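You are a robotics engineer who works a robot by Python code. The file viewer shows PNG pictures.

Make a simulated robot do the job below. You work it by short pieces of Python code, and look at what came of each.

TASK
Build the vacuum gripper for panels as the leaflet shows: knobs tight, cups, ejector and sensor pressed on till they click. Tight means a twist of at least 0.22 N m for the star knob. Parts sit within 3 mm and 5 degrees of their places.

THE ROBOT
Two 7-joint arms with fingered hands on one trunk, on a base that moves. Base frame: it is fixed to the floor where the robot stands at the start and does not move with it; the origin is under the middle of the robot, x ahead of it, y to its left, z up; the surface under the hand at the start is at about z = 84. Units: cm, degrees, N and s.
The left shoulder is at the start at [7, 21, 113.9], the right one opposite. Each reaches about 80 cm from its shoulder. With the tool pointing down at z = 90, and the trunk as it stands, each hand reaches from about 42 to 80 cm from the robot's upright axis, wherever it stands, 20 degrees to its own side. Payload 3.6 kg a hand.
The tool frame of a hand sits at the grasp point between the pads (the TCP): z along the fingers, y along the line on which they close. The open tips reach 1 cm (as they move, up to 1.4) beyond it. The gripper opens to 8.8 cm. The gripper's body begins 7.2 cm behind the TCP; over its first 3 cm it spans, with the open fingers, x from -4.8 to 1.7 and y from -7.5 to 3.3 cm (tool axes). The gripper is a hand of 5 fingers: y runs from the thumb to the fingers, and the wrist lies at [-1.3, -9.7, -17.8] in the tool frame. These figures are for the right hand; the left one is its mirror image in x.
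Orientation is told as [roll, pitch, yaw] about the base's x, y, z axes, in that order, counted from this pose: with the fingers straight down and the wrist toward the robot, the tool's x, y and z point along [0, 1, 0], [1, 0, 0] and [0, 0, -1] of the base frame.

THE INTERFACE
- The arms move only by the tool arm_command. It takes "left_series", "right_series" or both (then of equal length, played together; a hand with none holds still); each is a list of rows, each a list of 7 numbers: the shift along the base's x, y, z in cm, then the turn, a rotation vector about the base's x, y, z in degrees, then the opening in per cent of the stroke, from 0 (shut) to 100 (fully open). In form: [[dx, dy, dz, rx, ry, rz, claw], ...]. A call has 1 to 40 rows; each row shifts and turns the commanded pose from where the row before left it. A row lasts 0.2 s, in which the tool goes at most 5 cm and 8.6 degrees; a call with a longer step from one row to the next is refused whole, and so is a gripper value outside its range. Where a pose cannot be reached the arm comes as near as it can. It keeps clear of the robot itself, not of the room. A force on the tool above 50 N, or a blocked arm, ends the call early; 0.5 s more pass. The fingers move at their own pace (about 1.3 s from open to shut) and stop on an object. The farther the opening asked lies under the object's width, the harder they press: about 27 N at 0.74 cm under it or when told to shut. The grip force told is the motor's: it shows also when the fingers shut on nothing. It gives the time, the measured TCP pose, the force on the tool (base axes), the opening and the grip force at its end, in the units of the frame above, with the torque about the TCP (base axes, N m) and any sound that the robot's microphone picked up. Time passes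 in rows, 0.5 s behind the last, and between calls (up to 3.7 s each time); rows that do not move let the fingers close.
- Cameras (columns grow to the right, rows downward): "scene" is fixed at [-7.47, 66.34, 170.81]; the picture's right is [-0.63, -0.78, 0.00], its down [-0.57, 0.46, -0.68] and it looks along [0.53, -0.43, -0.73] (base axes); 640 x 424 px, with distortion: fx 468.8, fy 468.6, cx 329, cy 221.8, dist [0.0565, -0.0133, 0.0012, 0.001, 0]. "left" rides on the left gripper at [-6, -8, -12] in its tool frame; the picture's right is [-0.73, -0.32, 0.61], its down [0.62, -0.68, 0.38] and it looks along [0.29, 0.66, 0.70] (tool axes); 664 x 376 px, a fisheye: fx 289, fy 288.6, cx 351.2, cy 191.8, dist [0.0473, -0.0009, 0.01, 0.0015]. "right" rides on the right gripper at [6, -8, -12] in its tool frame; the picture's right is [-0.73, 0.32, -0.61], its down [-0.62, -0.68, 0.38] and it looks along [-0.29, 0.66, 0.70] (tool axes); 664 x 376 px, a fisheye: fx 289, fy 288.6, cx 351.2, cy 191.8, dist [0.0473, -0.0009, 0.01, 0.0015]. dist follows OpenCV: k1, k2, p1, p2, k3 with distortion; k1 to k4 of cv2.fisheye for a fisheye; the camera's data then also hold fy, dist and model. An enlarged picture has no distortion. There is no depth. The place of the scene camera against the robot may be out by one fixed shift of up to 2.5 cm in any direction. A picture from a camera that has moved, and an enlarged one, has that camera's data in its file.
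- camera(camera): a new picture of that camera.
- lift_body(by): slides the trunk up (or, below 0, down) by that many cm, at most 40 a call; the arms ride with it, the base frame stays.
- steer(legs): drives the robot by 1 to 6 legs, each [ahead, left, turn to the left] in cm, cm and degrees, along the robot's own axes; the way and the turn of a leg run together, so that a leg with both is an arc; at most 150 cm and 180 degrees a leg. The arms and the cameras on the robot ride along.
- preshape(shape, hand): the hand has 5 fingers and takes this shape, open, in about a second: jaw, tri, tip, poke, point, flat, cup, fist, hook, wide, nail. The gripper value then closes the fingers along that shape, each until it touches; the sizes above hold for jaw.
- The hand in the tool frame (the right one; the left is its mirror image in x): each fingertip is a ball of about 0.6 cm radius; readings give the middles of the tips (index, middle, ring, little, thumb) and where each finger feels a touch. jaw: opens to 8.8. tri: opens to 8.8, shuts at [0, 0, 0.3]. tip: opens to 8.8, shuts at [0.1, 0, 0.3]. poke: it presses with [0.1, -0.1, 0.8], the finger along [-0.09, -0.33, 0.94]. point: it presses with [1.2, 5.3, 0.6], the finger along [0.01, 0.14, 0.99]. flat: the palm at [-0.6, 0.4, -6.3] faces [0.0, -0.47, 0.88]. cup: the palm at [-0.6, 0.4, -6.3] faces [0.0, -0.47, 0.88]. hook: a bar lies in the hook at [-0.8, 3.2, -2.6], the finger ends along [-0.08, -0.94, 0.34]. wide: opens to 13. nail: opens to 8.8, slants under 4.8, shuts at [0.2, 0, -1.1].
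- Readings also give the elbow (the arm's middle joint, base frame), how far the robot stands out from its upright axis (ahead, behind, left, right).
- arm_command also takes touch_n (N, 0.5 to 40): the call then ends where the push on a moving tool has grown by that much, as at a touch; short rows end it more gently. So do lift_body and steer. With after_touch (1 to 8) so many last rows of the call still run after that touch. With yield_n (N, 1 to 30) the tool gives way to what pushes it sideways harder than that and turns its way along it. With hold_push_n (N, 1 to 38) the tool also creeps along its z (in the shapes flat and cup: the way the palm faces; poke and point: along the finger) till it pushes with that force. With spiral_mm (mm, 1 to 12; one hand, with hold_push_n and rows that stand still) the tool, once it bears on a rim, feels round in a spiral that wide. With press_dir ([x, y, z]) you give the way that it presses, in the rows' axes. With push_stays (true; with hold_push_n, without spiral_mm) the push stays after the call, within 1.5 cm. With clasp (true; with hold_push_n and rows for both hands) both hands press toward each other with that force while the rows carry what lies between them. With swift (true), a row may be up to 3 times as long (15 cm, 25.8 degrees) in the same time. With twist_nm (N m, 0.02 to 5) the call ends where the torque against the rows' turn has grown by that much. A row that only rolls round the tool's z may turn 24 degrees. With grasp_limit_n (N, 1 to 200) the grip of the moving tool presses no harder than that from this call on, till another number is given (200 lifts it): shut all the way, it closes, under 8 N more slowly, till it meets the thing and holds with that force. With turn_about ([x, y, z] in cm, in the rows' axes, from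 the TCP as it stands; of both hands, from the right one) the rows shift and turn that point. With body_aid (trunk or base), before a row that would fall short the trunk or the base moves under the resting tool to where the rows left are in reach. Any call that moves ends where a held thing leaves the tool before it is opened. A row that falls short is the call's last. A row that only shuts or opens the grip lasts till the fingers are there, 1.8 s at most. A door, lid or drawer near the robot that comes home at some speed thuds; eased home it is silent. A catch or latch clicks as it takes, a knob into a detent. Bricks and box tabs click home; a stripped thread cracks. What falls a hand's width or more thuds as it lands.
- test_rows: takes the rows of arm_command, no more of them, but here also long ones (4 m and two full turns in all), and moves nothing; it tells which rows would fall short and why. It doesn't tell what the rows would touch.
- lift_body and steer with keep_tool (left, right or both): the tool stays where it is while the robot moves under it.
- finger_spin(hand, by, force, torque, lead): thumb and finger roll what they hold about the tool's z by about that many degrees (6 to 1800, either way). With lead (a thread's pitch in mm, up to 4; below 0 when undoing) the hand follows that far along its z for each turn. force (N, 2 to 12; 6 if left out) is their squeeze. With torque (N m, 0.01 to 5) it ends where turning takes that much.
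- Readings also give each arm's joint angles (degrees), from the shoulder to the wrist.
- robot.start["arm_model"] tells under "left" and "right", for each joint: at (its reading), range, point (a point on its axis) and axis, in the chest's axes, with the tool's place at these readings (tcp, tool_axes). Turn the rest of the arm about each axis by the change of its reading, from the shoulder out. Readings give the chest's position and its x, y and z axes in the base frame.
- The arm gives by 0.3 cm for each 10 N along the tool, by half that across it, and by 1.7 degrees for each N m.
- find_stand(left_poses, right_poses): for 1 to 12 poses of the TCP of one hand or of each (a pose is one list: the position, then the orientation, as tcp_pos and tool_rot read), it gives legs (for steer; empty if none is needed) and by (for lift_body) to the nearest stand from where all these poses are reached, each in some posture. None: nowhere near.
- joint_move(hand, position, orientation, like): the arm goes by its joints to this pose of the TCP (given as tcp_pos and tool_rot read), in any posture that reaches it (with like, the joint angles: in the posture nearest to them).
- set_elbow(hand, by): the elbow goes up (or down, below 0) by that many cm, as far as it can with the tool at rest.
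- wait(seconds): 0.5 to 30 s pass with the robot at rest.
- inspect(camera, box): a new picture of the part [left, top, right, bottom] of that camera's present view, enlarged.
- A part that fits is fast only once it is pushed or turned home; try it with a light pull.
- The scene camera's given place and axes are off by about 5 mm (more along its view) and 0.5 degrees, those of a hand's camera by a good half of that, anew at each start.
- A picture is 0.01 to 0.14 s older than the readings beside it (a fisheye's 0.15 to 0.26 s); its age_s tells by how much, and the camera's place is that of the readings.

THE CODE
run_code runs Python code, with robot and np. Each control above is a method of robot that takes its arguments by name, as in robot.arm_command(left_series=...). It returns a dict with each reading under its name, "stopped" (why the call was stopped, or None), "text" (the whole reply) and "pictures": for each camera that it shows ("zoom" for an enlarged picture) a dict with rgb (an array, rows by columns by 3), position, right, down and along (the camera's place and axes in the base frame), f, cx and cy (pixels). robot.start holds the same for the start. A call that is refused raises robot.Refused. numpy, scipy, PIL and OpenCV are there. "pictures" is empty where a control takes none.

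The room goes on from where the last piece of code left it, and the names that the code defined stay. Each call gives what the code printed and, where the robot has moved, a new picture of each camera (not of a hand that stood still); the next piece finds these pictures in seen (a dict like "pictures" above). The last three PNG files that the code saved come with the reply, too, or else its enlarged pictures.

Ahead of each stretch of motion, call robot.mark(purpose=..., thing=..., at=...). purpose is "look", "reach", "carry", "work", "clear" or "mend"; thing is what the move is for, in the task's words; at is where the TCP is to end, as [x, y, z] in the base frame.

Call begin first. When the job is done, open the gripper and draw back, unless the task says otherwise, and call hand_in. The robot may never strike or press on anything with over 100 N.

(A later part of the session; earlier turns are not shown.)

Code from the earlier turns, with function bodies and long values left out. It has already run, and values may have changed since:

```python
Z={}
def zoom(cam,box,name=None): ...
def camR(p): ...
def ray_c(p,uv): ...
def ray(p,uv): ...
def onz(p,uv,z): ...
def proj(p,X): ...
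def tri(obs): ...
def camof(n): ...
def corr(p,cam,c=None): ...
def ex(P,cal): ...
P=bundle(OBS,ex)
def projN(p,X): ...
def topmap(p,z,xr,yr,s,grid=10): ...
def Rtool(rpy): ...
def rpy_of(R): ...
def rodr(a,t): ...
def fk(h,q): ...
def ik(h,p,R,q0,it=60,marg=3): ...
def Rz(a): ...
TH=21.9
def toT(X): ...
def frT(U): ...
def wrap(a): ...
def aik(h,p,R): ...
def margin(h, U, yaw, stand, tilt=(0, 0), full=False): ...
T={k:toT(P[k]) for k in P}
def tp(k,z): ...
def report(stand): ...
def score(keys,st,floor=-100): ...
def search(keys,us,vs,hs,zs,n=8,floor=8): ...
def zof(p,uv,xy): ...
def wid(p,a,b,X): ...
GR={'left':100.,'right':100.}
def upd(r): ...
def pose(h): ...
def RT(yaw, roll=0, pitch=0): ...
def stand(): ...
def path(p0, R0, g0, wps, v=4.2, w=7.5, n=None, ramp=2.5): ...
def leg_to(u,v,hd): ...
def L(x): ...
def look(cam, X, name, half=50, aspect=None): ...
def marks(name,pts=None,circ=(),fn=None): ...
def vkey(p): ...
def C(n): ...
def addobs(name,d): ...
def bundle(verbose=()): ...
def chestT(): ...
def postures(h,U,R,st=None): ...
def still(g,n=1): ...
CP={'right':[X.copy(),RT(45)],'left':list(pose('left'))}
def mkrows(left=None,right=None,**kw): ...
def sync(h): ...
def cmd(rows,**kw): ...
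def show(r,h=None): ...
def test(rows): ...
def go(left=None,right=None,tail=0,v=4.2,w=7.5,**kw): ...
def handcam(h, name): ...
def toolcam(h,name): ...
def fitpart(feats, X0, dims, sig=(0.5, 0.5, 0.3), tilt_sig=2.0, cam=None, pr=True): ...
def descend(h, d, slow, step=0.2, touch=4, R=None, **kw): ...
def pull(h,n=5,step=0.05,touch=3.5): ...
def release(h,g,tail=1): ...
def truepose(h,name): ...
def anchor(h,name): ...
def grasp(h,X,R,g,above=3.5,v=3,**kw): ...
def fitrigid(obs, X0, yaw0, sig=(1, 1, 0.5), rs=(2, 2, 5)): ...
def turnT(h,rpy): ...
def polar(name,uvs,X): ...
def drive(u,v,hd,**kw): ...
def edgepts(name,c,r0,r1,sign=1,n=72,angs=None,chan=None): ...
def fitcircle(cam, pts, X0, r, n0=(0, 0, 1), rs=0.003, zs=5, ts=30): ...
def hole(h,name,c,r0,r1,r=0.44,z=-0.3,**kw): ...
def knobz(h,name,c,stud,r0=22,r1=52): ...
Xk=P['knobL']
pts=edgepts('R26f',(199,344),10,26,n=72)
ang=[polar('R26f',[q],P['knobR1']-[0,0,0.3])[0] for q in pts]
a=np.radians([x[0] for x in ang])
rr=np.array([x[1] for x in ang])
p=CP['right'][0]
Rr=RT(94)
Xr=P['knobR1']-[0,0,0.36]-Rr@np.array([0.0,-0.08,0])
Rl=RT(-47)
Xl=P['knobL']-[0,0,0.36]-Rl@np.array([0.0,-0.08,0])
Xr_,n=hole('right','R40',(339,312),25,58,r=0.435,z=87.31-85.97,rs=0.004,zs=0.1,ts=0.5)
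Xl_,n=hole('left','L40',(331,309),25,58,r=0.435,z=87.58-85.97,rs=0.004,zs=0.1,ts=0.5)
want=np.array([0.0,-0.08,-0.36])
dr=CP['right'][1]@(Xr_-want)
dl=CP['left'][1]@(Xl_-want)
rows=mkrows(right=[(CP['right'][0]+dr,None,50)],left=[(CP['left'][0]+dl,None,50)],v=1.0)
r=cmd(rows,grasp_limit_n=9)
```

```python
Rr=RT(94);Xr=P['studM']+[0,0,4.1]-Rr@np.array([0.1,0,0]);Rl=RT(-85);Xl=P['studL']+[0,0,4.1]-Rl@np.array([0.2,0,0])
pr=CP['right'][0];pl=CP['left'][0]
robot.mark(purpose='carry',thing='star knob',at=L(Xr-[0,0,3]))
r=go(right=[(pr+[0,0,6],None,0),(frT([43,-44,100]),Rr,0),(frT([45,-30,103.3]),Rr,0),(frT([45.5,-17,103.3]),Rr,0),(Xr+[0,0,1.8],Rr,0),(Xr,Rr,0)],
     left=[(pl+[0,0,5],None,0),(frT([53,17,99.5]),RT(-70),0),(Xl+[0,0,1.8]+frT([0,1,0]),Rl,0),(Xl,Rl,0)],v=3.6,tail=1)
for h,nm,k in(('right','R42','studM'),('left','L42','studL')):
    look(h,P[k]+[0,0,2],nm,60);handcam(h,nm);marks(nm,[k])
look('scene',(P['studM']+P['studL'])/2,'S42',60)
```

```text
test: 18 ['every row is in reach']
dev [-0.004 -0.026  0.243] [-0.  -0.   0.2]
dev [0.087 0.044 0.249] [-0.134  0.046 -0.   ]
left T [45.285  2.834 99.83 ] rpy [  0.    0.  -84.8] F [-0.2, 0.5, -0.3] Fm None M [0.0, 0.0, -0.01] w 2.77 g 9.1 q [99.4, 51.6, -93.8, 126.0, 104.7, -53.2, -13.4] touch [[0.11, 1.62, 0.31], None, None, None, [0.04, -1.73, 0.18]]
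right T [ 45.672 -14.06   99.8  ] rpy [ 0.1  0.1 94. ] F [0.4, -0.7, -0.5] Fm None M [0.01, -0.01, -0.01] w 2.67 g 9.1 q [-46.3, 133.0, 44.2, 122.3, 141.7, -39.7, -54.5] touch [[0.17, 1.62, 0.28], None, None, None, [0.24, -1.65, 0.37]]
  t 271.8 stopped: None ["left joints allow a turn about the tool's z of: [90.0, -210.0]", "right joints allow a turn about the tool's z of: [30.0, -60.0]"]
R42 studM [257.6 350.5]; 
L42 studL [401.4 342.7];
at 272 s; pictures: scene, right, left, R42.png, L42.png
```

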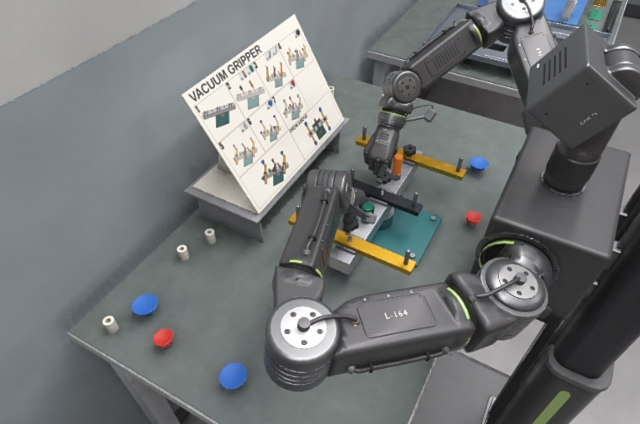

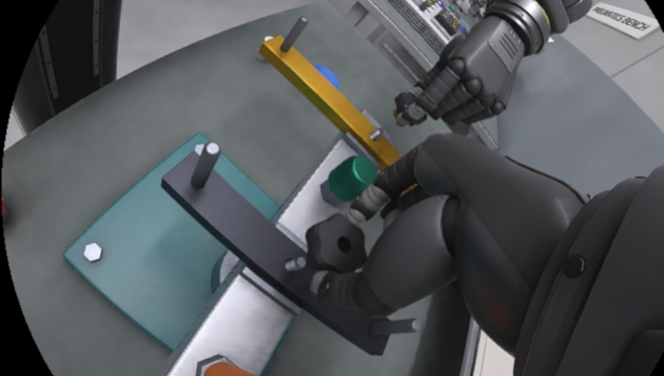

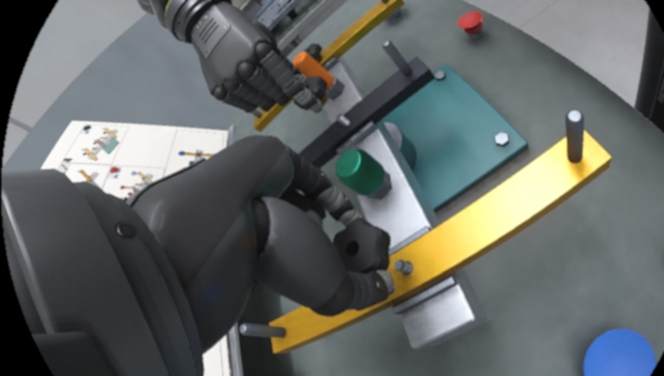

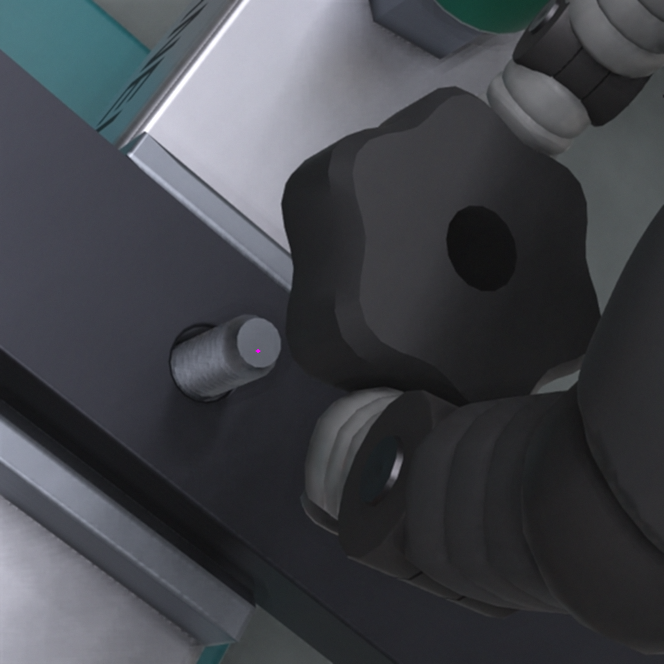

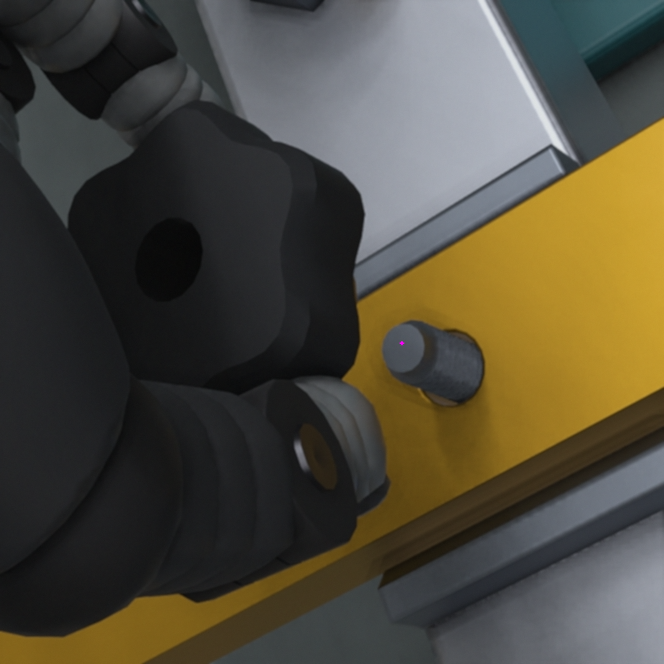

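```python
Z['R42f']=seen['right'];Z['L42f']=seen['left']
addobs('R42',{'studM':(259,342)});addobs('R42f',{'MN':(213.5,148.5),'boltR':(93.5,252),'LN':(304,20.5),'studL':(380,131.5)})
addobs('L42',{'studL':(404,348)});addobs('L42f',{'LN':(574.5,116.5),'boltL':(502,138.5),'studM':(341,118),'MN':(386.5,44)})
bundle(verbose=('studM','studL'))
D={}
for h,nm,k,c in(('right','R42','studM',(481,248)),('left','L42','studL',(169,259))):
    Xk,n=hole(h,nm,c,22,56,r=0.435,z=-0.32,rs=0.002,zs=0.15)
    pt,Rt=truepose(h,nm);top=pt+Rt@Xk;up=Rt@n;bot=top-1.9*up
    D[h]=np.r_[(P[k]-bot)[:2],96.84-top[2]];print(h,'top',toT(top),'up',np.degrees(toT(up))[:2],'move',toT(D[h]))
```

```text
{'scene': array([-0.065, -1.125, -1.235,  0.087,  0.526, -0.308]), 'left': array([-0.063,  0.007, -0.027,  0.148, -0.312,  0.125]), 'right': array([-0.039,  0.026,  0.224,  0.334,  0.214,  0.123])} 76.7 227
studL [45.487  2.874 95.481] [3.2, 1.2, 1.6, 2.4, 0.2, 0.5, 1.2, 1.3, 1.2, 0.2]
studM [ 45.479 -14.097  95.448] [0.9, 1.0, 0.7, 0.5, 0.2, 2.5, 1.0, 1.4, 2.1, 2.7, 0.7, 1.9, 3.0, 1.6, 2.8, 2.2, 1.0, 0.7, 1.9]
R42 tool centre [ 0.221 -0.075 -0.335] up [-0.001 -0.001 -1.   ] tilt x,y [-0.032 -0.083] r 0.435 err 0.0021
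right top [ 45.474 -14.183 100.143] up [ 0.165 -0.025] move [ 0.011  0.084 -3.303]
L42 tool centre [ 0.275 -0.065 -0.445] up [ 0.001  0.    -1.   ] tilt x,y [0.079 0.016] r 0.435 err 0.0019
left top [ 45.569   2.889 100.243] up [0.076 0.057] move [-0.079 -0.014 -3.403]
at 272 s; pictures: none, as the robot has not moved
```

```python
robot.mark(purpose='carry',thing='star knob',at=L(CP['right'][0]+D['right']))
rows={}
for h in D:
    d=D[h];dz=d[2]
    rows[h+'_series']=[L([d[0]*.6,d[1]*.6,-0.3,0,0,0,0]),L([d[0]*.4,d[1]*.4,-0.5,0,0,0,0]),[0,0,-0.5,0,0,0,0],L([0,0,(dz+1.3+1.5),0,0,0,0]),[0,0,-0.25,0,0,0,0]]+[[0,0,-0.15,0,0,0,0]]*7+[[0,0,-0.08,0,0,0,0]]*5
assert test(rows)
z0={h:pose(h)[0][2] for h in D};r=cmd(rows,touch_n=3)
for h,nm,k in(('right','R43','studM'),('left','L43','studL')):
    look(h,P[k]+[0,0,1],nm,60);handcam(h,nm);c=proj(toolcam(h,nm),[0.25,-0.07,-0.38]);knobz(h,nm,c,k)
```

```text
test: 17 ['every row is in reach']
resync [0.099 0.009 0.546] [-0.1    0.035 -0.1  ]
resync [-0.02  -0.034  0.382] [-0.   -0.    0.15]
left T [45.185  2.799 96.43 ] rpy [  0.    0.  -84.8] F [-1.2, 0.6, -1.5] Fm None M [-0.02, 0.01, 0.01] w 2.73 g 8.9 q [95.4, 51.6, -96.0, 126.5, 99.5, -50.2, -13.3] touch [[0.14, 1.52, 0.25], None, None, None, [0.06, -1.78, 0.17]]
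right T [ 45.716 -14.002  96.66 ] rpy [ 0.1  0.1 93.9] F [1.4, -0.1, -1.0] Fm None M [-0.01, 0.01, 0.02] w 2.71 g 8.9 q [-50.2, 133.7, 42.3, 122.9, 138.6, -35.2, -55.2] touch [[0.18, 1.63, 0.23], None, None, None, [0.12, -1.83, 0.23]]
  t 275.1 stopped: stopped in row 14 (right hand): the force on the tool changed by as much as was asked; the commanded pose now lies on the row's line, as far along as the tool got ["left joints allow a turn about the tool's z of: [140.0, -200.0]", "right joints allow a turn about the tool's z of: [30.0, -60.0]", "stopped in row 14 (right hand): the force on the tool changed by as much as was asked; the commanded pose now lies on the row's line, as far along as the tool got"]
R43 hole px [373.14  303.223] top z on stud axis (np.float64(96.92), np.float64(0.03)) r at 96.5 0.452 z by size 96.94
L43 hole px [307.823 310.078] top z on stud axis (np.float64(96.99), np.float64(0.12)) r at 96.5 0.456 z by size 97.05
at 275 s; pictures: scene, right, left, 252_zoom.png, 253_zoom.png
```

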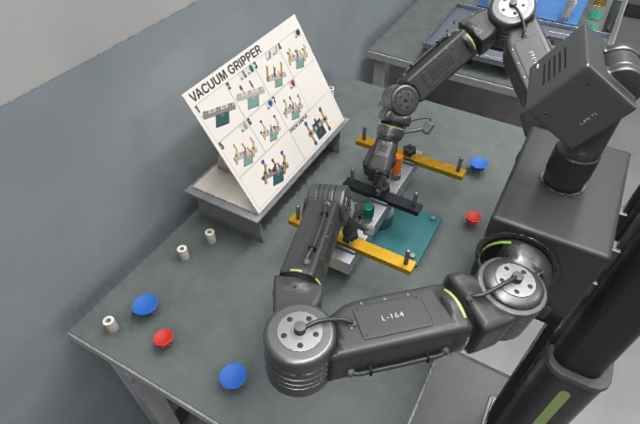

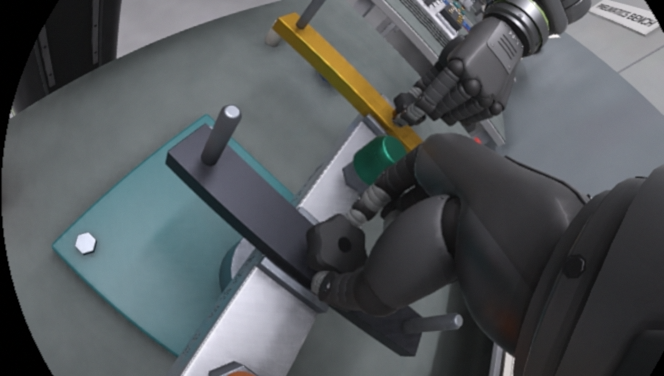

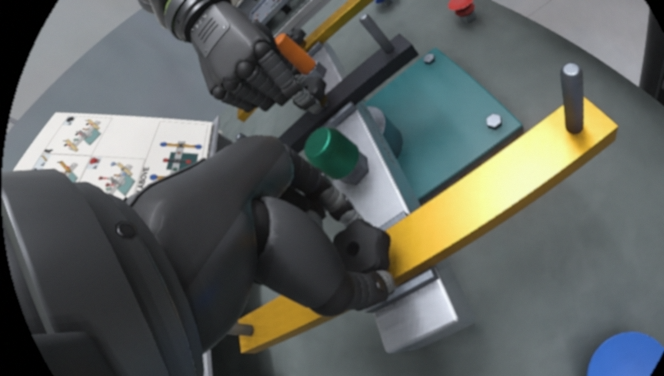

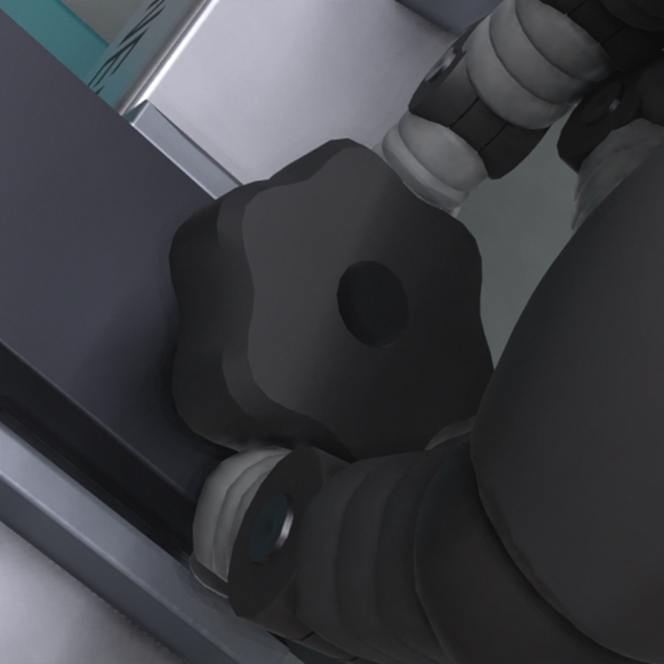

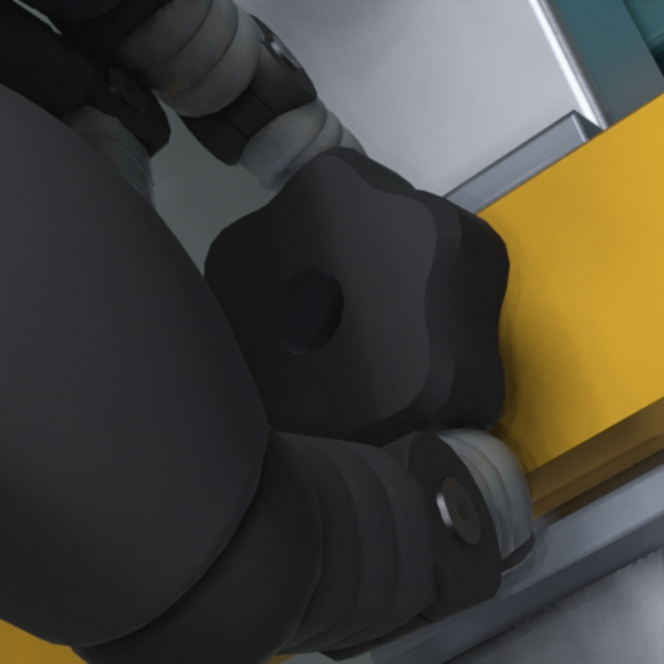

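```python
robot.mark(purpose='work',thing='star knob',at=L(CP['right'][0]-[0,0,0.55]))
r=upd(robot.finger_spin(hand='right',by=1080,force=7,lead=1.8));sync('right');show(r,'right');print(r['right_fingertips'])
look('right',P['studM']+[0,0,1],'R44',60);handcam('right','R44');look('left',P['studM']+[0,0,0],'L44',30)
c=proj(C('R44'),np.r_[P['studM'][:2],96.4]);knobz('right','R44',c,'studM')
```

```text
right T [ 45.625 -14.041  96.13 ] rpy [ 0.1  0.1 93.9] F [-0.4, 0.8, 0.0] Fm None M [0.01, 0.01, 0.01] w 3.21 g 0.0 q [-50.9, 133.7, 42.1, 122.9, 138.2, -34.7, -55.5] touch None
  t 332.4 stopped: None ['fingers rolled: 1080.0', 'strokes: 29']
[[0.7, 2.26, 0.26], [-0.67, -0.09, -4.36], [-2.09, -0.48, -4.98], [-3.13, -0.57, -5.39], [-0.65, -2.52, 0.35]]
R44 hole px [337.566 318.405] top z on stud axis (np.float64(96.33), np.float64(0.04)) r at 96.5 0.431 z by size 96.4
at 332 s; pictures: scene, right, 256_zoom.png, 257_zoom.png
```

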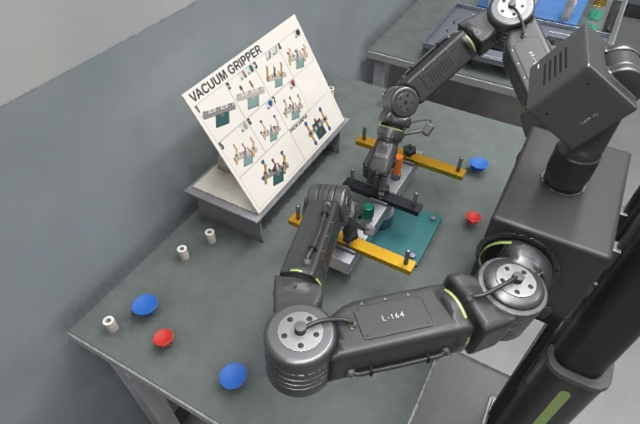

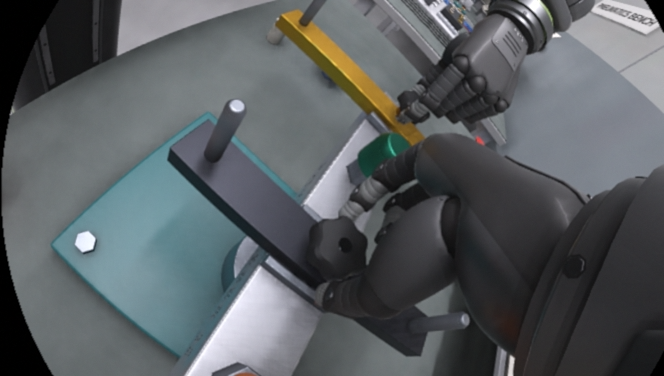

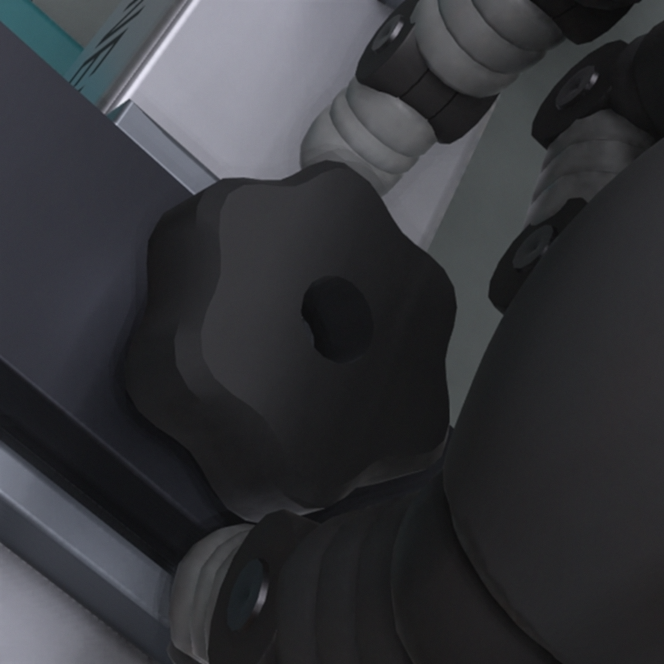

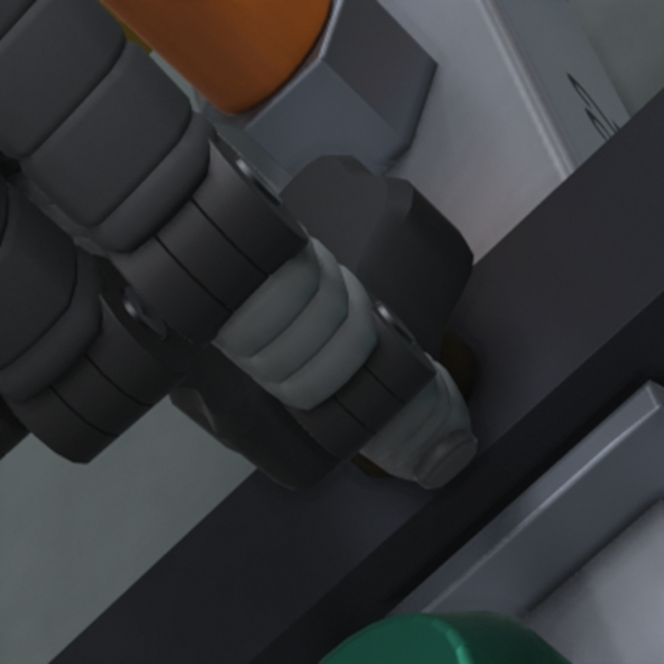

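```python
Xk,n=hole('right','R44',(337.5,318),22,56,r=0.435,z=-0.22,rs=0.004,zs=0.1,ts=0.5)
d=CP['right'][1]@(Xk-[0.03,-0.08,-0.3]);print(toT(d));d=np.clip(d,-0.25,0.25)
GR['right']=42
r=cmd({'right_series':[L(np.r_[d,0,0,0,44])]+still(0,1)+still(0,2)},grasp_limit_n=200);print(r['right_fingertips'])
rows={'right_series':[[0,0,0,0,0,-2.0,0]]*16};test(rows)
r=cmd(rows,twist_nm=0.3);print(r['right_fingertips'])
look('right',P['studM']+[0,0,1],'R45',60);handcam('right','R45')
```

```text
R44 tool centre [ 0.085  0.005 -0.224] up [ 0.005 -0.015 -1.   ] tilt x,y [ 0.281 -0.862] r 0.434 err 0.0025
[-0.061  0.081 -0.076]
dev [-0.01  -0.158 -0.07 ] [ 0.044 -0.09   0.1  ]
right T [ 45.551 -14.119  95.98 ] rpy [ 0.   0.1 94. ] F [-0.4, -0.9, -0.1] Fm [0.14, -0.73, 0.15] M [0.01, -0.02, 0.02] w 2.36 g 27.1 q [-50.9, 133.9, 42.1, 123.0, 138.1, -34.5, -55.3] touch [[0.0, 1.58, 0.33], None, None, None, [-0.16, -1.85, 0.22]]
  t 334.5 stopped: None ["right joints allow a turn about the tool's z of: [20.0, -60.0]"]
[[0.11, 1.77, 0.29], [-0.7, -0.34, -4.88], [-2.17, -0.53, -5.34], [-2.93, -0.53, -5.78], [-0.12, -2.07, 0.23]]
test: 16 ['every row is in reach']
dev [ 0.03  -0.133 -0.093] [-0.097  0.035  0.275]
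right T [ 45.588 -14.134  95.94 ] rpy [ 0.1  0.2 62.2] F [2.7, -2.9, 1.3] Fm None M [-0.04, 0.03, 0.04] w 2.31 g 26.9 q [-34.1, 146.6, 22.4, 134.7, 100.8, -6.3, 12.2] touch [[-0.02, 1.55, 0.29], None, None, None, [0.0, -1.81, 0.18]]
  t 339.0 stopped: None ["right joints allow a turn about the tool's z of: [0.0, 0.0]"]
[[0.03, 1.79, 0.28], [-0.71, -0.25, -4.97], [-2.18, -0.29, -5.48], [-3.06, -0.49, -5.89], [-0.07, -2.14, 0.17]]
at 339 s; pictures: scene, right, 262_zoom.png
```

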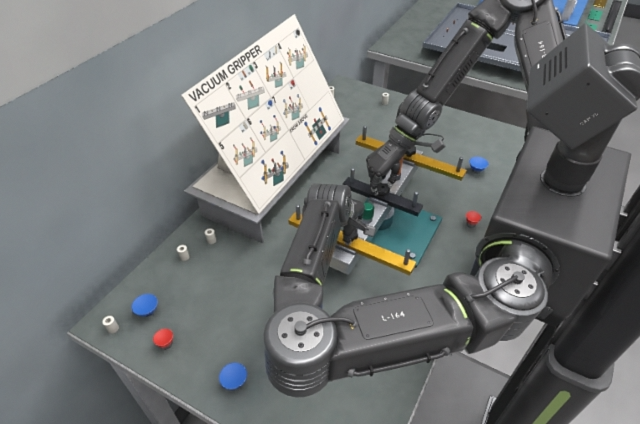

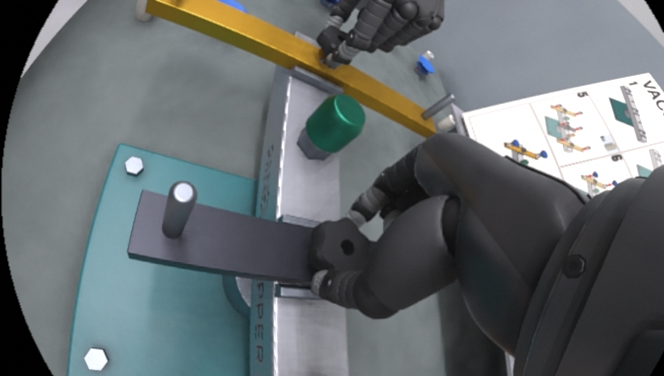

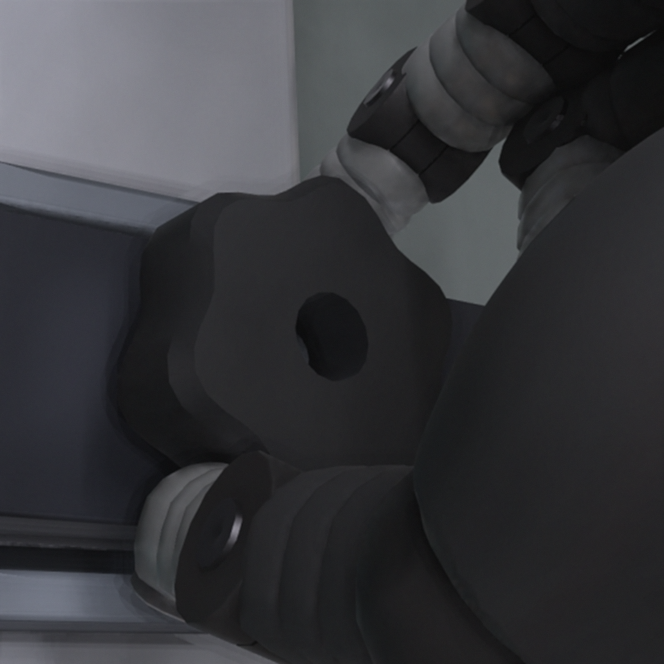

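```python
rows={'right_series':still(46,1)+[[0,0,0,0,0,x,46] for x in(3,6.5,7.5,7.5,7.5,6,2)]};assert test(rows)
r=cmd(rows)
r=upd(robot.finger_spin(hand='right',by=300,force=8,lead=1.5));sync('right');show(r,'right');print(r['right_fingertips'])
look('right',P['studM']+[0,0,1],'R46',60);handcam('right','R46')
c=proj(C('R46'),np.r_[P['studM'][:2],96.35]);knobz('right','R46',c,'studM')
```

```text
test: 8 ['every row is in reach']
dev [-0.103  0.177 -0.109] [-0.073 -0.026 -0.094]
right T [ 45.462 -13.857  95.9  ] rpy [  0.1   0.2 101.9] F [-0.4, 0.2, -0.2] Fm None M [0.0, -0.01, 0.0] w 4.1 g 0.0 q [-58.2, 131.9, 50.9, 120.0, 135.4, -42.9, -59.3] touch None
  t 342.4 stopped: None ["right joints allow a turn about the tool's z of: [30.0, -50.0]"]
right T [ 45.933 -14.509  95.78 ] rpy [-1.1  0.2 92.1] F [0.5, 1.3, 0.6] Fm [0.38, 0.03, -0.38] M [0.0, -0.03, 0.01] w 3.86 g 0.1 q [-55.4, 129.3, 47.8, 123.7, 128.5, -36.9, -47.5] touch [[0.09, 2.08, 0.25], None, None, None, None]
  t 404.3 stopped: None ['fingers rolled: 279.0', 'strokes: 9']
[[-0.06, 2.55, 0.37], [-0.67, -0.43, -3.97], [-2.1, -0.51, -4.78], [-3.17, -0.68, -5.33], [-0.01, -2.57, 0.22]]
R46 hole px [328.955 319.189] top z on stud axis (np.float64(96.48), np.float64(0.02)) r at 96.5 0.431 z by size 96.4
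at 404 s; pictures: scene, right, 267_zoom.png
```

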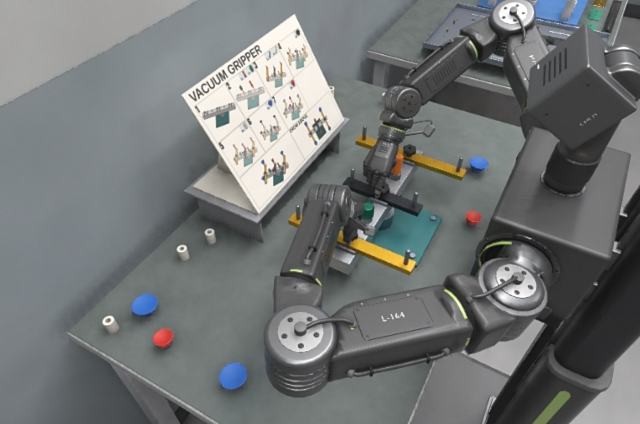

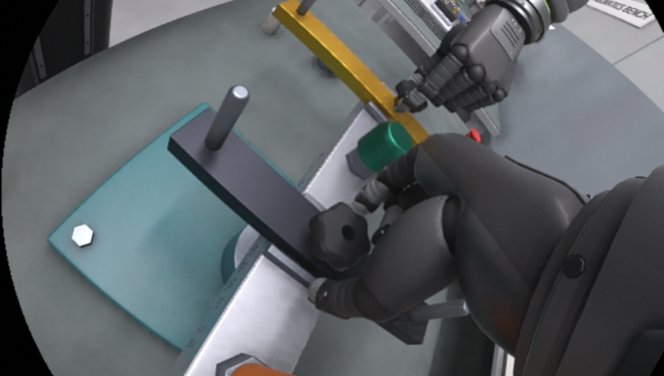

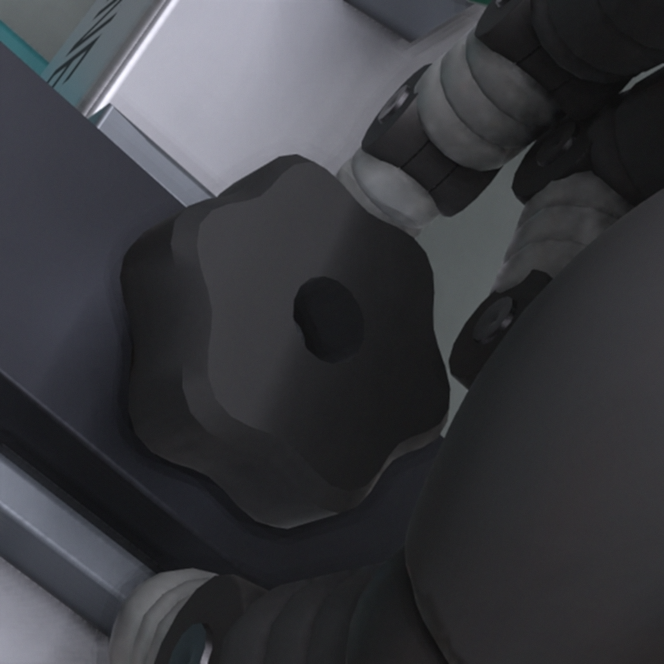

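```python
Xk,n=hole('right','R46',(329,319),22,56,r=0.435,z=95.78-96.38,rs=0.004,zs=0.08,ts=0.5)
R1=RT(94);d=CP['right'][1]@Xk-R1@np.array([0.03,-0.08,-0.33]);print(toT(d));assert np.linalg.norm(d)<1.1
GR['right']=46
rows=mkrows(right=[(CP['right'][0]+d,R1,46)],v=0.5);rows['right_series']+=still(46,1)+still(0,1)+still(0,2)
r=cmd(rows,grasp_limit_n=200);print(r['right_fingertips'])
rows={'right_series':[[0,0,0,0,0,-2.0,0]]*14};assert test(rows)
r=cmd(rows,twist_nm=0.3);print(r['right_fingertips'])
look('right',P['studM']+[0,0,1],'R47',60);handcam('right','R47')
```

```text
R46 tool centre [ 0.402  0.49  -0.582] up [-0.009 -0.017 -1.   ] tilt x,y [-0.525 -0.987] r 0.432 err 0.0029
[-0.407  0.559  0.243]
dev [-0.105 -0.116 -0.013] [ 0.136  0.177 -0.1  ]
right T [ 45.421 -14.067  96.01 ] rpy [ 0.1 -0.2 93.9] F [1.3, -0.3, -0.3] Fm [0.78, 0.0, -0.11] M [0.0, 0.01, -0.09] w 2.35 g 27.2 q [-56.5, 129.7, 49.4, 123.1, 130.5, -38.6, -49.2] touch [[0.0, 1.73, 0.35], None, None, None, [0.02, -1.72, 0.13]]
  t 407.3 stopped: None ["right joints allow a turn about the tool's z of: [30.0, -60.0]"]
[[0.02, 1.94, 0.33], [-0.8, -0.3, -4.78], [-2.06, -0.54, -5.34], [-2.93, -0.57, -5.81], [0.1, -2.06, 0.15]]
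test: 14 ['every row is in reach']
resync [-0.099 -0.057 -0.03 ] [0.05  0.375 4.225]
right T [ 45.401 -14.037  95.99 ] rpy [ 0.4 -0.1 70.2] F [3.2, -1.4, 1.6] Fm None M [-0.01, -0.04, 0.37] w 2.35 g 27.0 q [-41.0, 136.1, 31.8, 132.0, 114.9, -18.2, -12.6] touch [[0.09, 1.65, 0.29], None, None, None, [-0.29, -1.66, 0.19]]
  t 411.1 stopped: stopped in row 13 (right hand): the torque grew by the amount asked; the commanded pose is now the measured one ["right joints allow a turn about the tool's z of: [0.0, -80.0]", 'stopped in row 13 (right hand): the torque grew by the amount asked; the commanded pose is now the measured one']
[[0.14, 1.9, 0.34], [-0.73, -0.26, -4.91], [-2.13, -0.29, -5.57], [-3.09, -0.5, -5.88], [-0.42, -1.94, 0.19]]
at 411 s; pictures: scene, right, 272_zoom.png
```

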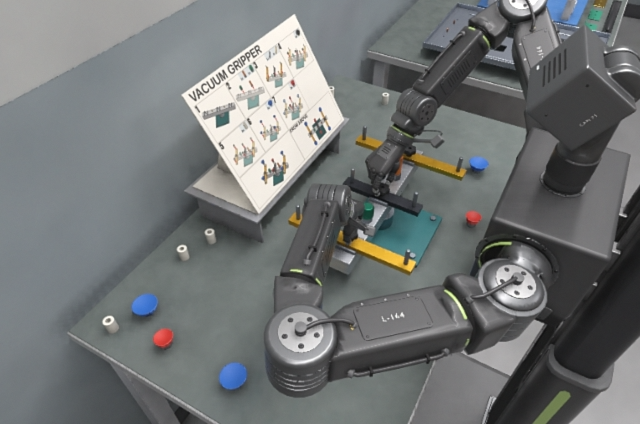

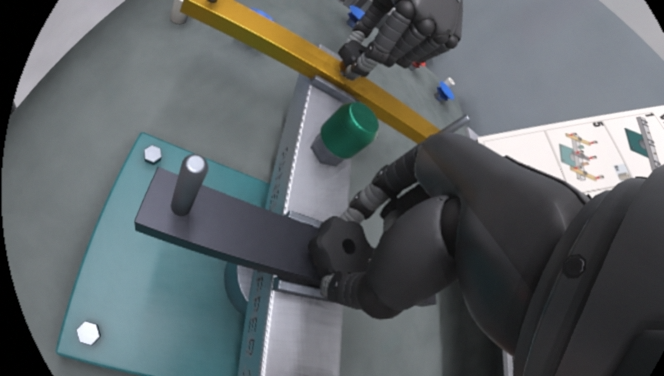

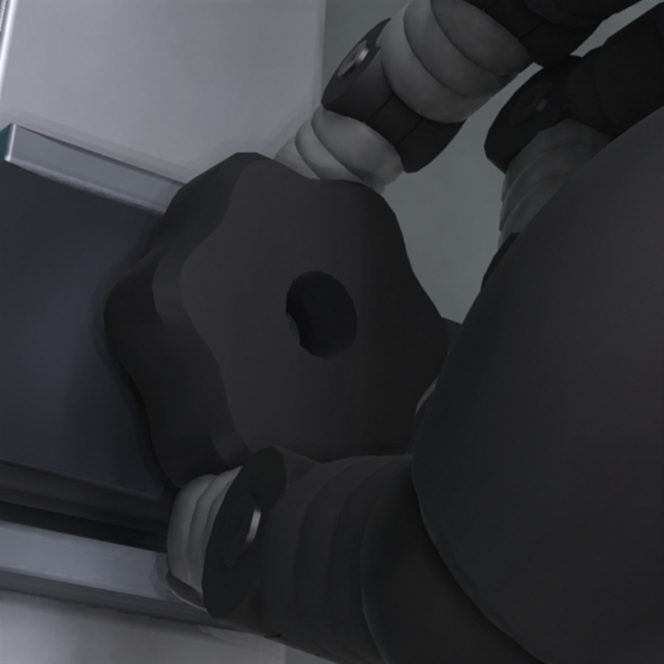

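```python
p=CP['right'][0]
robot.mark(purpose='clear',thing='star knob',at=L(frT([48,-40,104])))
release('right',50)
r=go(right=[(p+[0,0,5.5],RT(76),50),(frT([46,-24,104]),RT(76),50),(frT([49,-42,104]),RT(60),50)])
robot.mark(purpose='work',thing='star knob',at=L(CP['left'][0]-[0,0,0.5]))
r=upd(robot.finger_spin(hand='left',by=1080,force=7,lead=1.6));sync('left');show(r,'left');print(r['left_fingertips'])
look('left',P['studL']+[0,0,1],'L48',60);handcam('left','L48')
c=proj(C('L48'),np.r_[P['studL'][:2],96.4]);knobz('left','L48',c,'studL')
```

```text
dev [-0.072  0.061 -0.03 ] [-0.103  0.096 -0.2  ]
right T [ 45.328 -13.975  95.96 ] rpy [ 0.5  0.  70. ] F [-0.2, -0.1, -0.1] Fm [0.55, -0.46, 0.31] M [0.03, -0.02, 0.01] w 4.37 g 0.1 q [-40.6, 136.4, 31.5, 132.2, 114.9, -17.9, -12.1] touch None
  t 412.8 stopped: None ["right joints allow a turn about the tool's z of: [0.0, -80.0]"]
test: 11 ['every row is in reach']
dev [-0.078  0.207  0.13 ] [-0.128 -0.183 -0.4  ]
right T [ 48.922 -41.793 104.13 ] rpy [-0.2  0.1 59.6] F [0.3, 0.1, -0.1] Fm None M [-0.01, 0.01, -0.04] w 4.37 g 0.1 q [-24.2, 91.6, 37.5, 103.3, 120.5, -76.0, -45.3] touch None
  t 416.6 stopped: None ["right joints allow a turn about the tool's z of: [70.0, -40.0]"]
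left T [45.155  2.724 95.85 ] rpy [  0.    0.  -84.8] F [0.7, 0.8, 0.3] Fm None M [-0.01, 0.05, -0.02] w 3.35 g 0.0 q [95.1, 51.6, -96.1, 126.4, 99.2, -50.1, -13.3] touch None
  t 475.9 stopped: None ['fingers rolled: 1042.0', 'strokes: 30']
[[-0.89, 2.2, 0.4], [0.73, -0.28, -4.25], [2.09, -0.51, -4.95], [3.09, -0.55, -5.55], [0.81, -2.4, 0.26]]
L48 hole px [356.326 330.342] top z on stud axis (np.float64(96.31), np.float64(0.13)) r at 96.5 0.431 z by size 96.38
at 476 s; pictures: scene, right, left, 278_zoom.png
```

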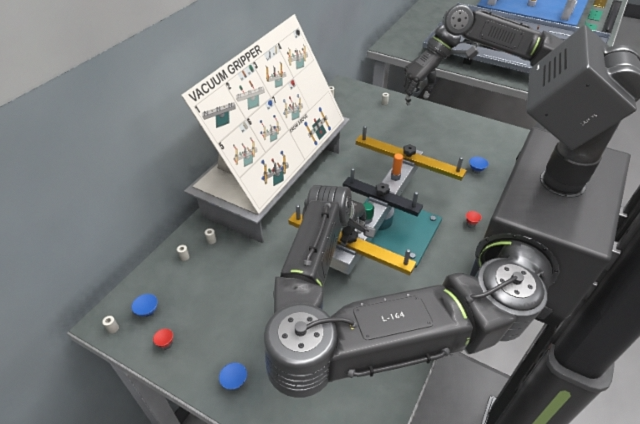

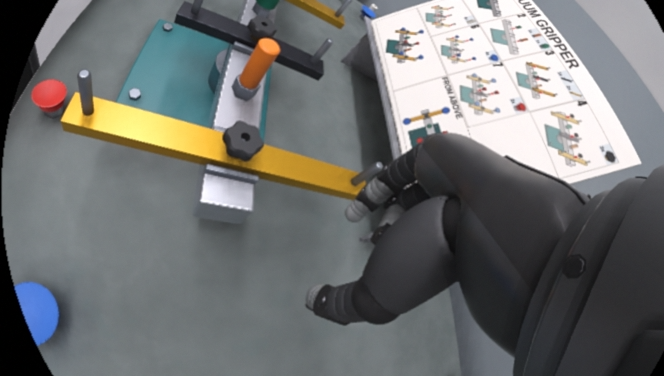

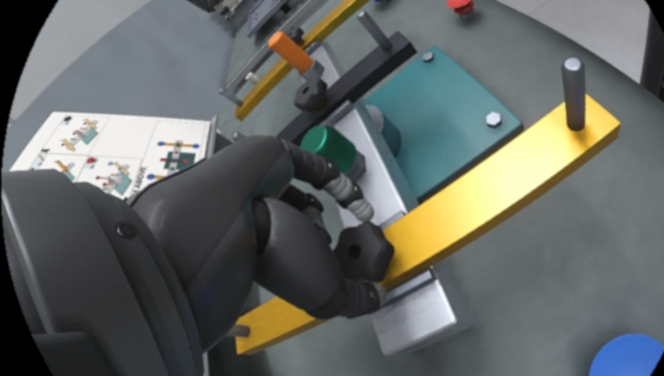

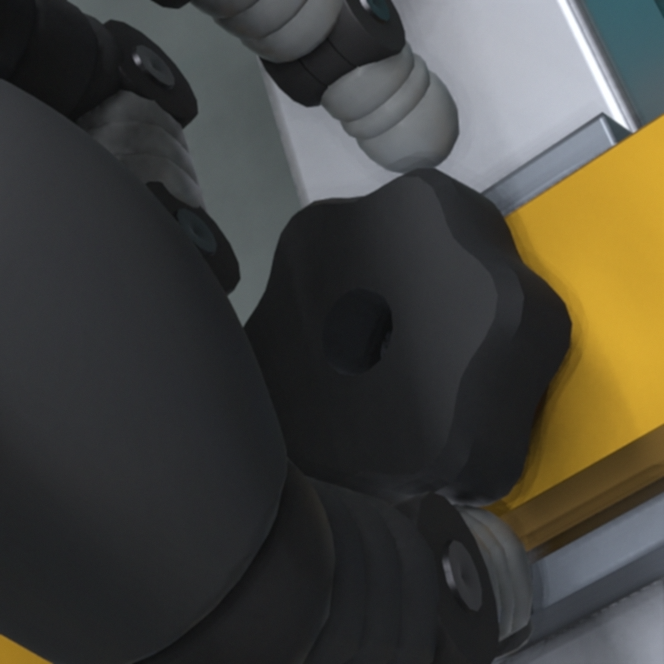

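```python
Xk,n=hole('left','L48',(357,331),22,56,r=0.435,z=95.85-96.38,rs=0.004,zs=0.08,ts=0.5)
d=CP['left'][1]@(Xk-np.array([0.0,-0.08,-0.33]));print(toT(d));assert np.linalg.norm(d)<0.8
GR['left']=42
r=cmd({'left_series':[L(np.r_[d*0.5,0,0,0,46]),L(np.r_[d*0.5,0,0,0,46])]+still(46,1)+still(0,1)+still(0,2)},grasp_limit_n=200);print(r['left_fingertips'])
rows={'left_series':[[0,0,0,0,0,-2.5,0]]*24};assert test(rows)
r=cmd(rows,twist_nm=0.28);print(r['left_fingertips'])
look('left',P['studL']+[0,0,1],'L49',60);handcam('left','L49')
```

```text
L48 tool centre [ 0.216 -0.339 -0.535] up [-0.027 -0.049 -0.998] tilt x,y [-1.54  -2.811] r 0.417 err 0.0041
[0.192 0.277 0.205]
dev [-0.057  0.045 -0.03 ] [0. 0. 0.]
left T [45.291  3.036 96.02 ] rpy [  0.    0.  -84.8] F [-0.2, 0.2, -0.8] Fm [0.02, -0.15, 0.07] M [0.01, 0.01, -0.04] w 2.37 g 27.5 q [95.1, 52.0, -95.8, 126.0, 100.0, -50.4, -14.4] touch [[0.08, 1.66, 0.33], None, None, None, [0.01, -1.49, 0.2]]
  t 478.6 stopped: None ["left joints allow a turn about the tool's z of: [140.0, -200.0]"]
[[-0.05, 1.99, 0.31], [0.68, -0.28, -4.78], [2.07, -0.52, -5.26], [3.02, -0.66, -5.81], [0.1, -1.95, 0.2]]
test: 24 ['every row is in reach']
dev [-0.     0.059 -0.012] [-0.09   0.415  0.299]
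left T [45.334  3.062 96.03 ] rpy [  -0.3   -0.3 -144.5] F [2.3, 3.8, 0.4] Fm None M [0.0, -0.02, 0.05] w 2.31 g 27.0 q [100.6, 35.5, -103.0, 103.9, 134.4, -75.8, -85.4] touch [[0.03, 1.65, 0.22], None, None, None, [0.01, -1.61, 0.23]]
  t 483.9 stopped: None ["left joints allow a turn about the tool's z of: [80.0, -70.0]"]
[[0.03, 1.98, 0.31], [0.78, -0.17, -4.88], [2.14, -0.47, -5.47], [3.12, -0.52, -5.92], [0.1, -1.95, 0.2]]
at 484 s; pictures: scene, left, 283_zoom.png
```

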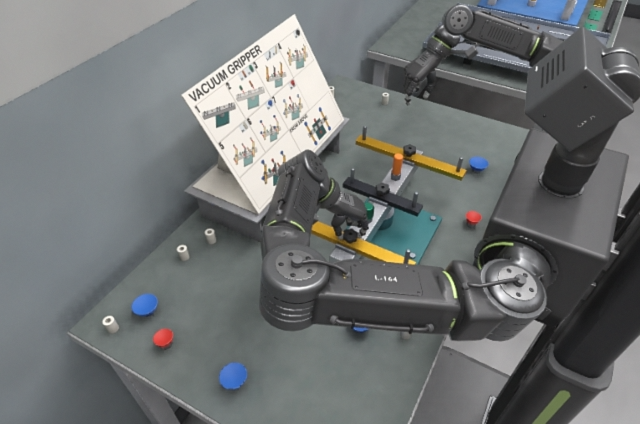

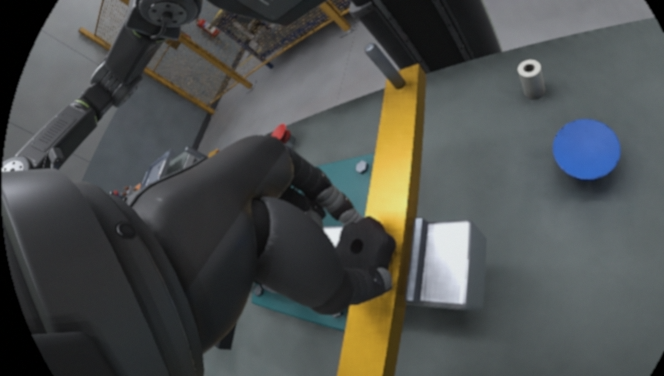

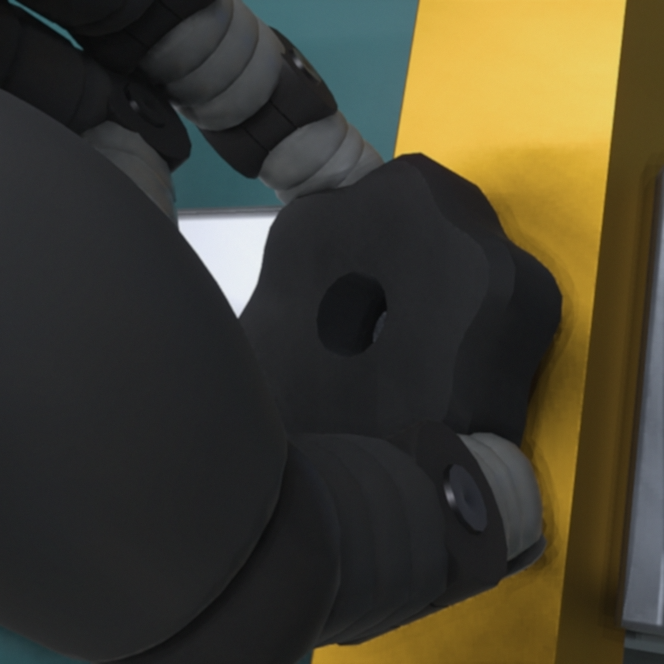

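```python
for it in range(3):
    cur=rpy_of(Rz(-TH)@CP['left'][1])[2]
    rows=mkrows(left=[(CP['left'][0],RT(-68),46)]);rows['left_series']=still(46,1)+[x[:6]+[46] for x in rows['left_series']]+still(0,1)+still(0,1)
    assert test(rows);r=cmd(rows)
    rows={'left_series':[[0,0,0,0,0,-2.5,0]]*30};assert test(rows)
    r=cmd(rows,twist_nm=0.28)
    if r['stopped'] or 'heard' in r['text'] or abs(r['left_ft_torque'][2])>0.25: break
print(r['left_fingertips'])
look('left',P['studL']+[0,0,1],'L50',60);handcam('left','L50')
```

```text
test: 16 ['every row is in reach']
dev [-0.067 -0.015  0.131] [0.147 0.28  0.   ]
left T [45.267  3.003 96.17 ] rpy [ -0.1   0.3 -68. ] F [0.7, 0.0, 0.1] Fm [0.16, -0.2, 0.02] M [0.02, 0.03, 0.0] w 2.36 g 26.9 q [119.3, 47.8, -122.7, 132.2, 88.3, -33.8, 15.6] touch [[-0.02, 1.81, 0.34], None, None, None, [0.06, -1.53, 0.3]]
  t 489.4 stopped: None ["left joints allow a turn about the tool's z of: [150.0, -180.0]"]
test: 30 ['every row is in reach']
resync [-0.223  0.123  0.098] [-0.358  0.12  17.6  ]
left T [45.094  3.137 96.17 ] rpy [   0.    -0.3 -125.4] F [-3.9, 4.2, 0.4] Fm None M [-0.01, 0.0, 0.25] w 2.4 g 26.6 q [100.9, 41.8, -103.3, 110.6, 130.3, -64.4, -68.6] touch [[-0.05, 1.75, 0.3], None, None, None, [-0.11, -1.5, 0.19]]
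  t 497.7 stopped: stopped in row 25 (left hand): the torque grew by the amount asked; the commanded pose is now the measured one ["left joints allow a turn about the tool's z of: [90.0, -240.0]", 'stopped in row 25 (left hand): the torque grew by the amount asked; the commanded pose is now the measured one']
[[-0.07, 2.07, 0.24], [0.73, -0.16, -4.9], [2.12, -0.41, -5.51], [3.05, -0.44, -5.88], [-0.23, -1.79, 0.28]]
at 498 s; pictures: scene, left, 289_zoom.png
```

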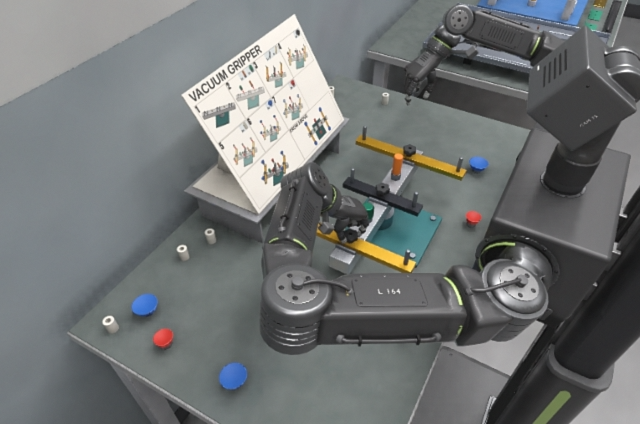

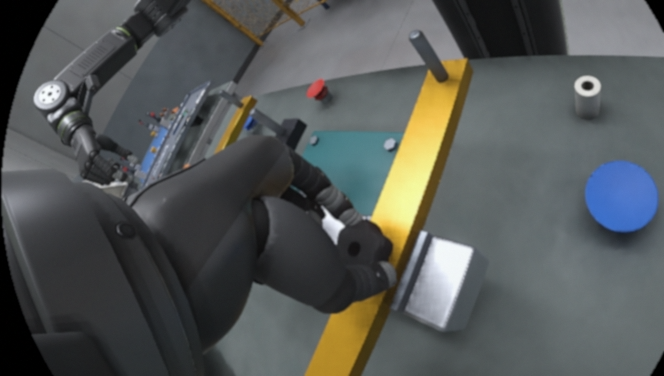

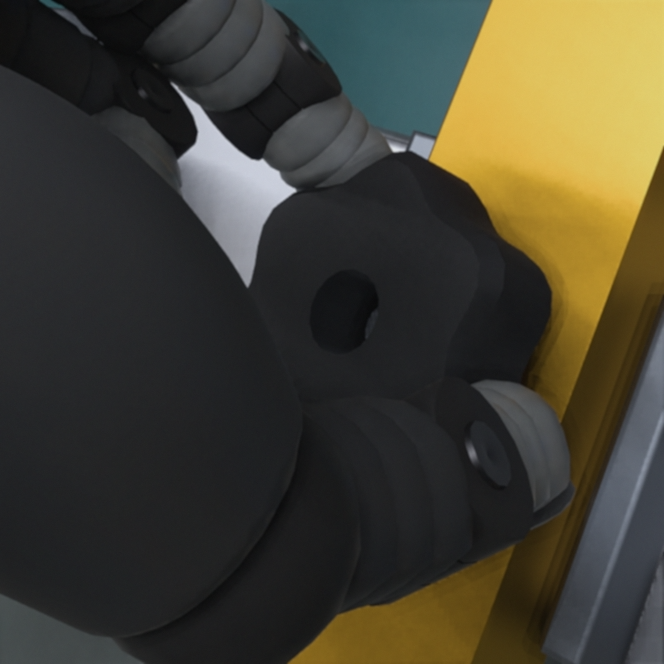

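```python
r=cmd({'left_series':[[0,0,0,0,0,-1.2,0]]*12},twist_nm=0.11);print(r['left_fingertips'])
zoom('scene',[275,115,485,285],'S51');marks('S51',['RN','RF','MN','MF','LN'])
```

```text
dev [-0.271  0.346 -0.05 ] [ 0.016  0.671 -0.105]
left T [44.824  3.483 96.12 ] rpy [  -0.6   -0.6 -139.9] F [-14.2, 4.2, -0.2] Fm None M [0.02, 0.03, 0.18] w 2.07 g 27.0 q [99.5, 37.7, -102.0, 105.8, 133.1, -73.8, -80.9] touch [[-0.14, 1.28, 0.25], None, None, None, [0.03, -1.55, 0.29]]
  t 501.8 stopped: None ["left joints allow a turn about the tool's z of: [80.0, -70.0]"]
[[-0.16, 1.48, 0.29], [0.73, -0.16, -4.9], [2.12, -0.41, -5.51], [3.05, -0.44, -5.88], [-0.1, -1.63, 0.21]]
S51 RN [522.1 106.4]; S51 RF [283.6  27.7]; S51 MN [411.6 192.9]; S51 MF [253.5 133.9]; S51 LN [391.3 336.8];
at 502 s; pictures: scene, left, S51.png
```

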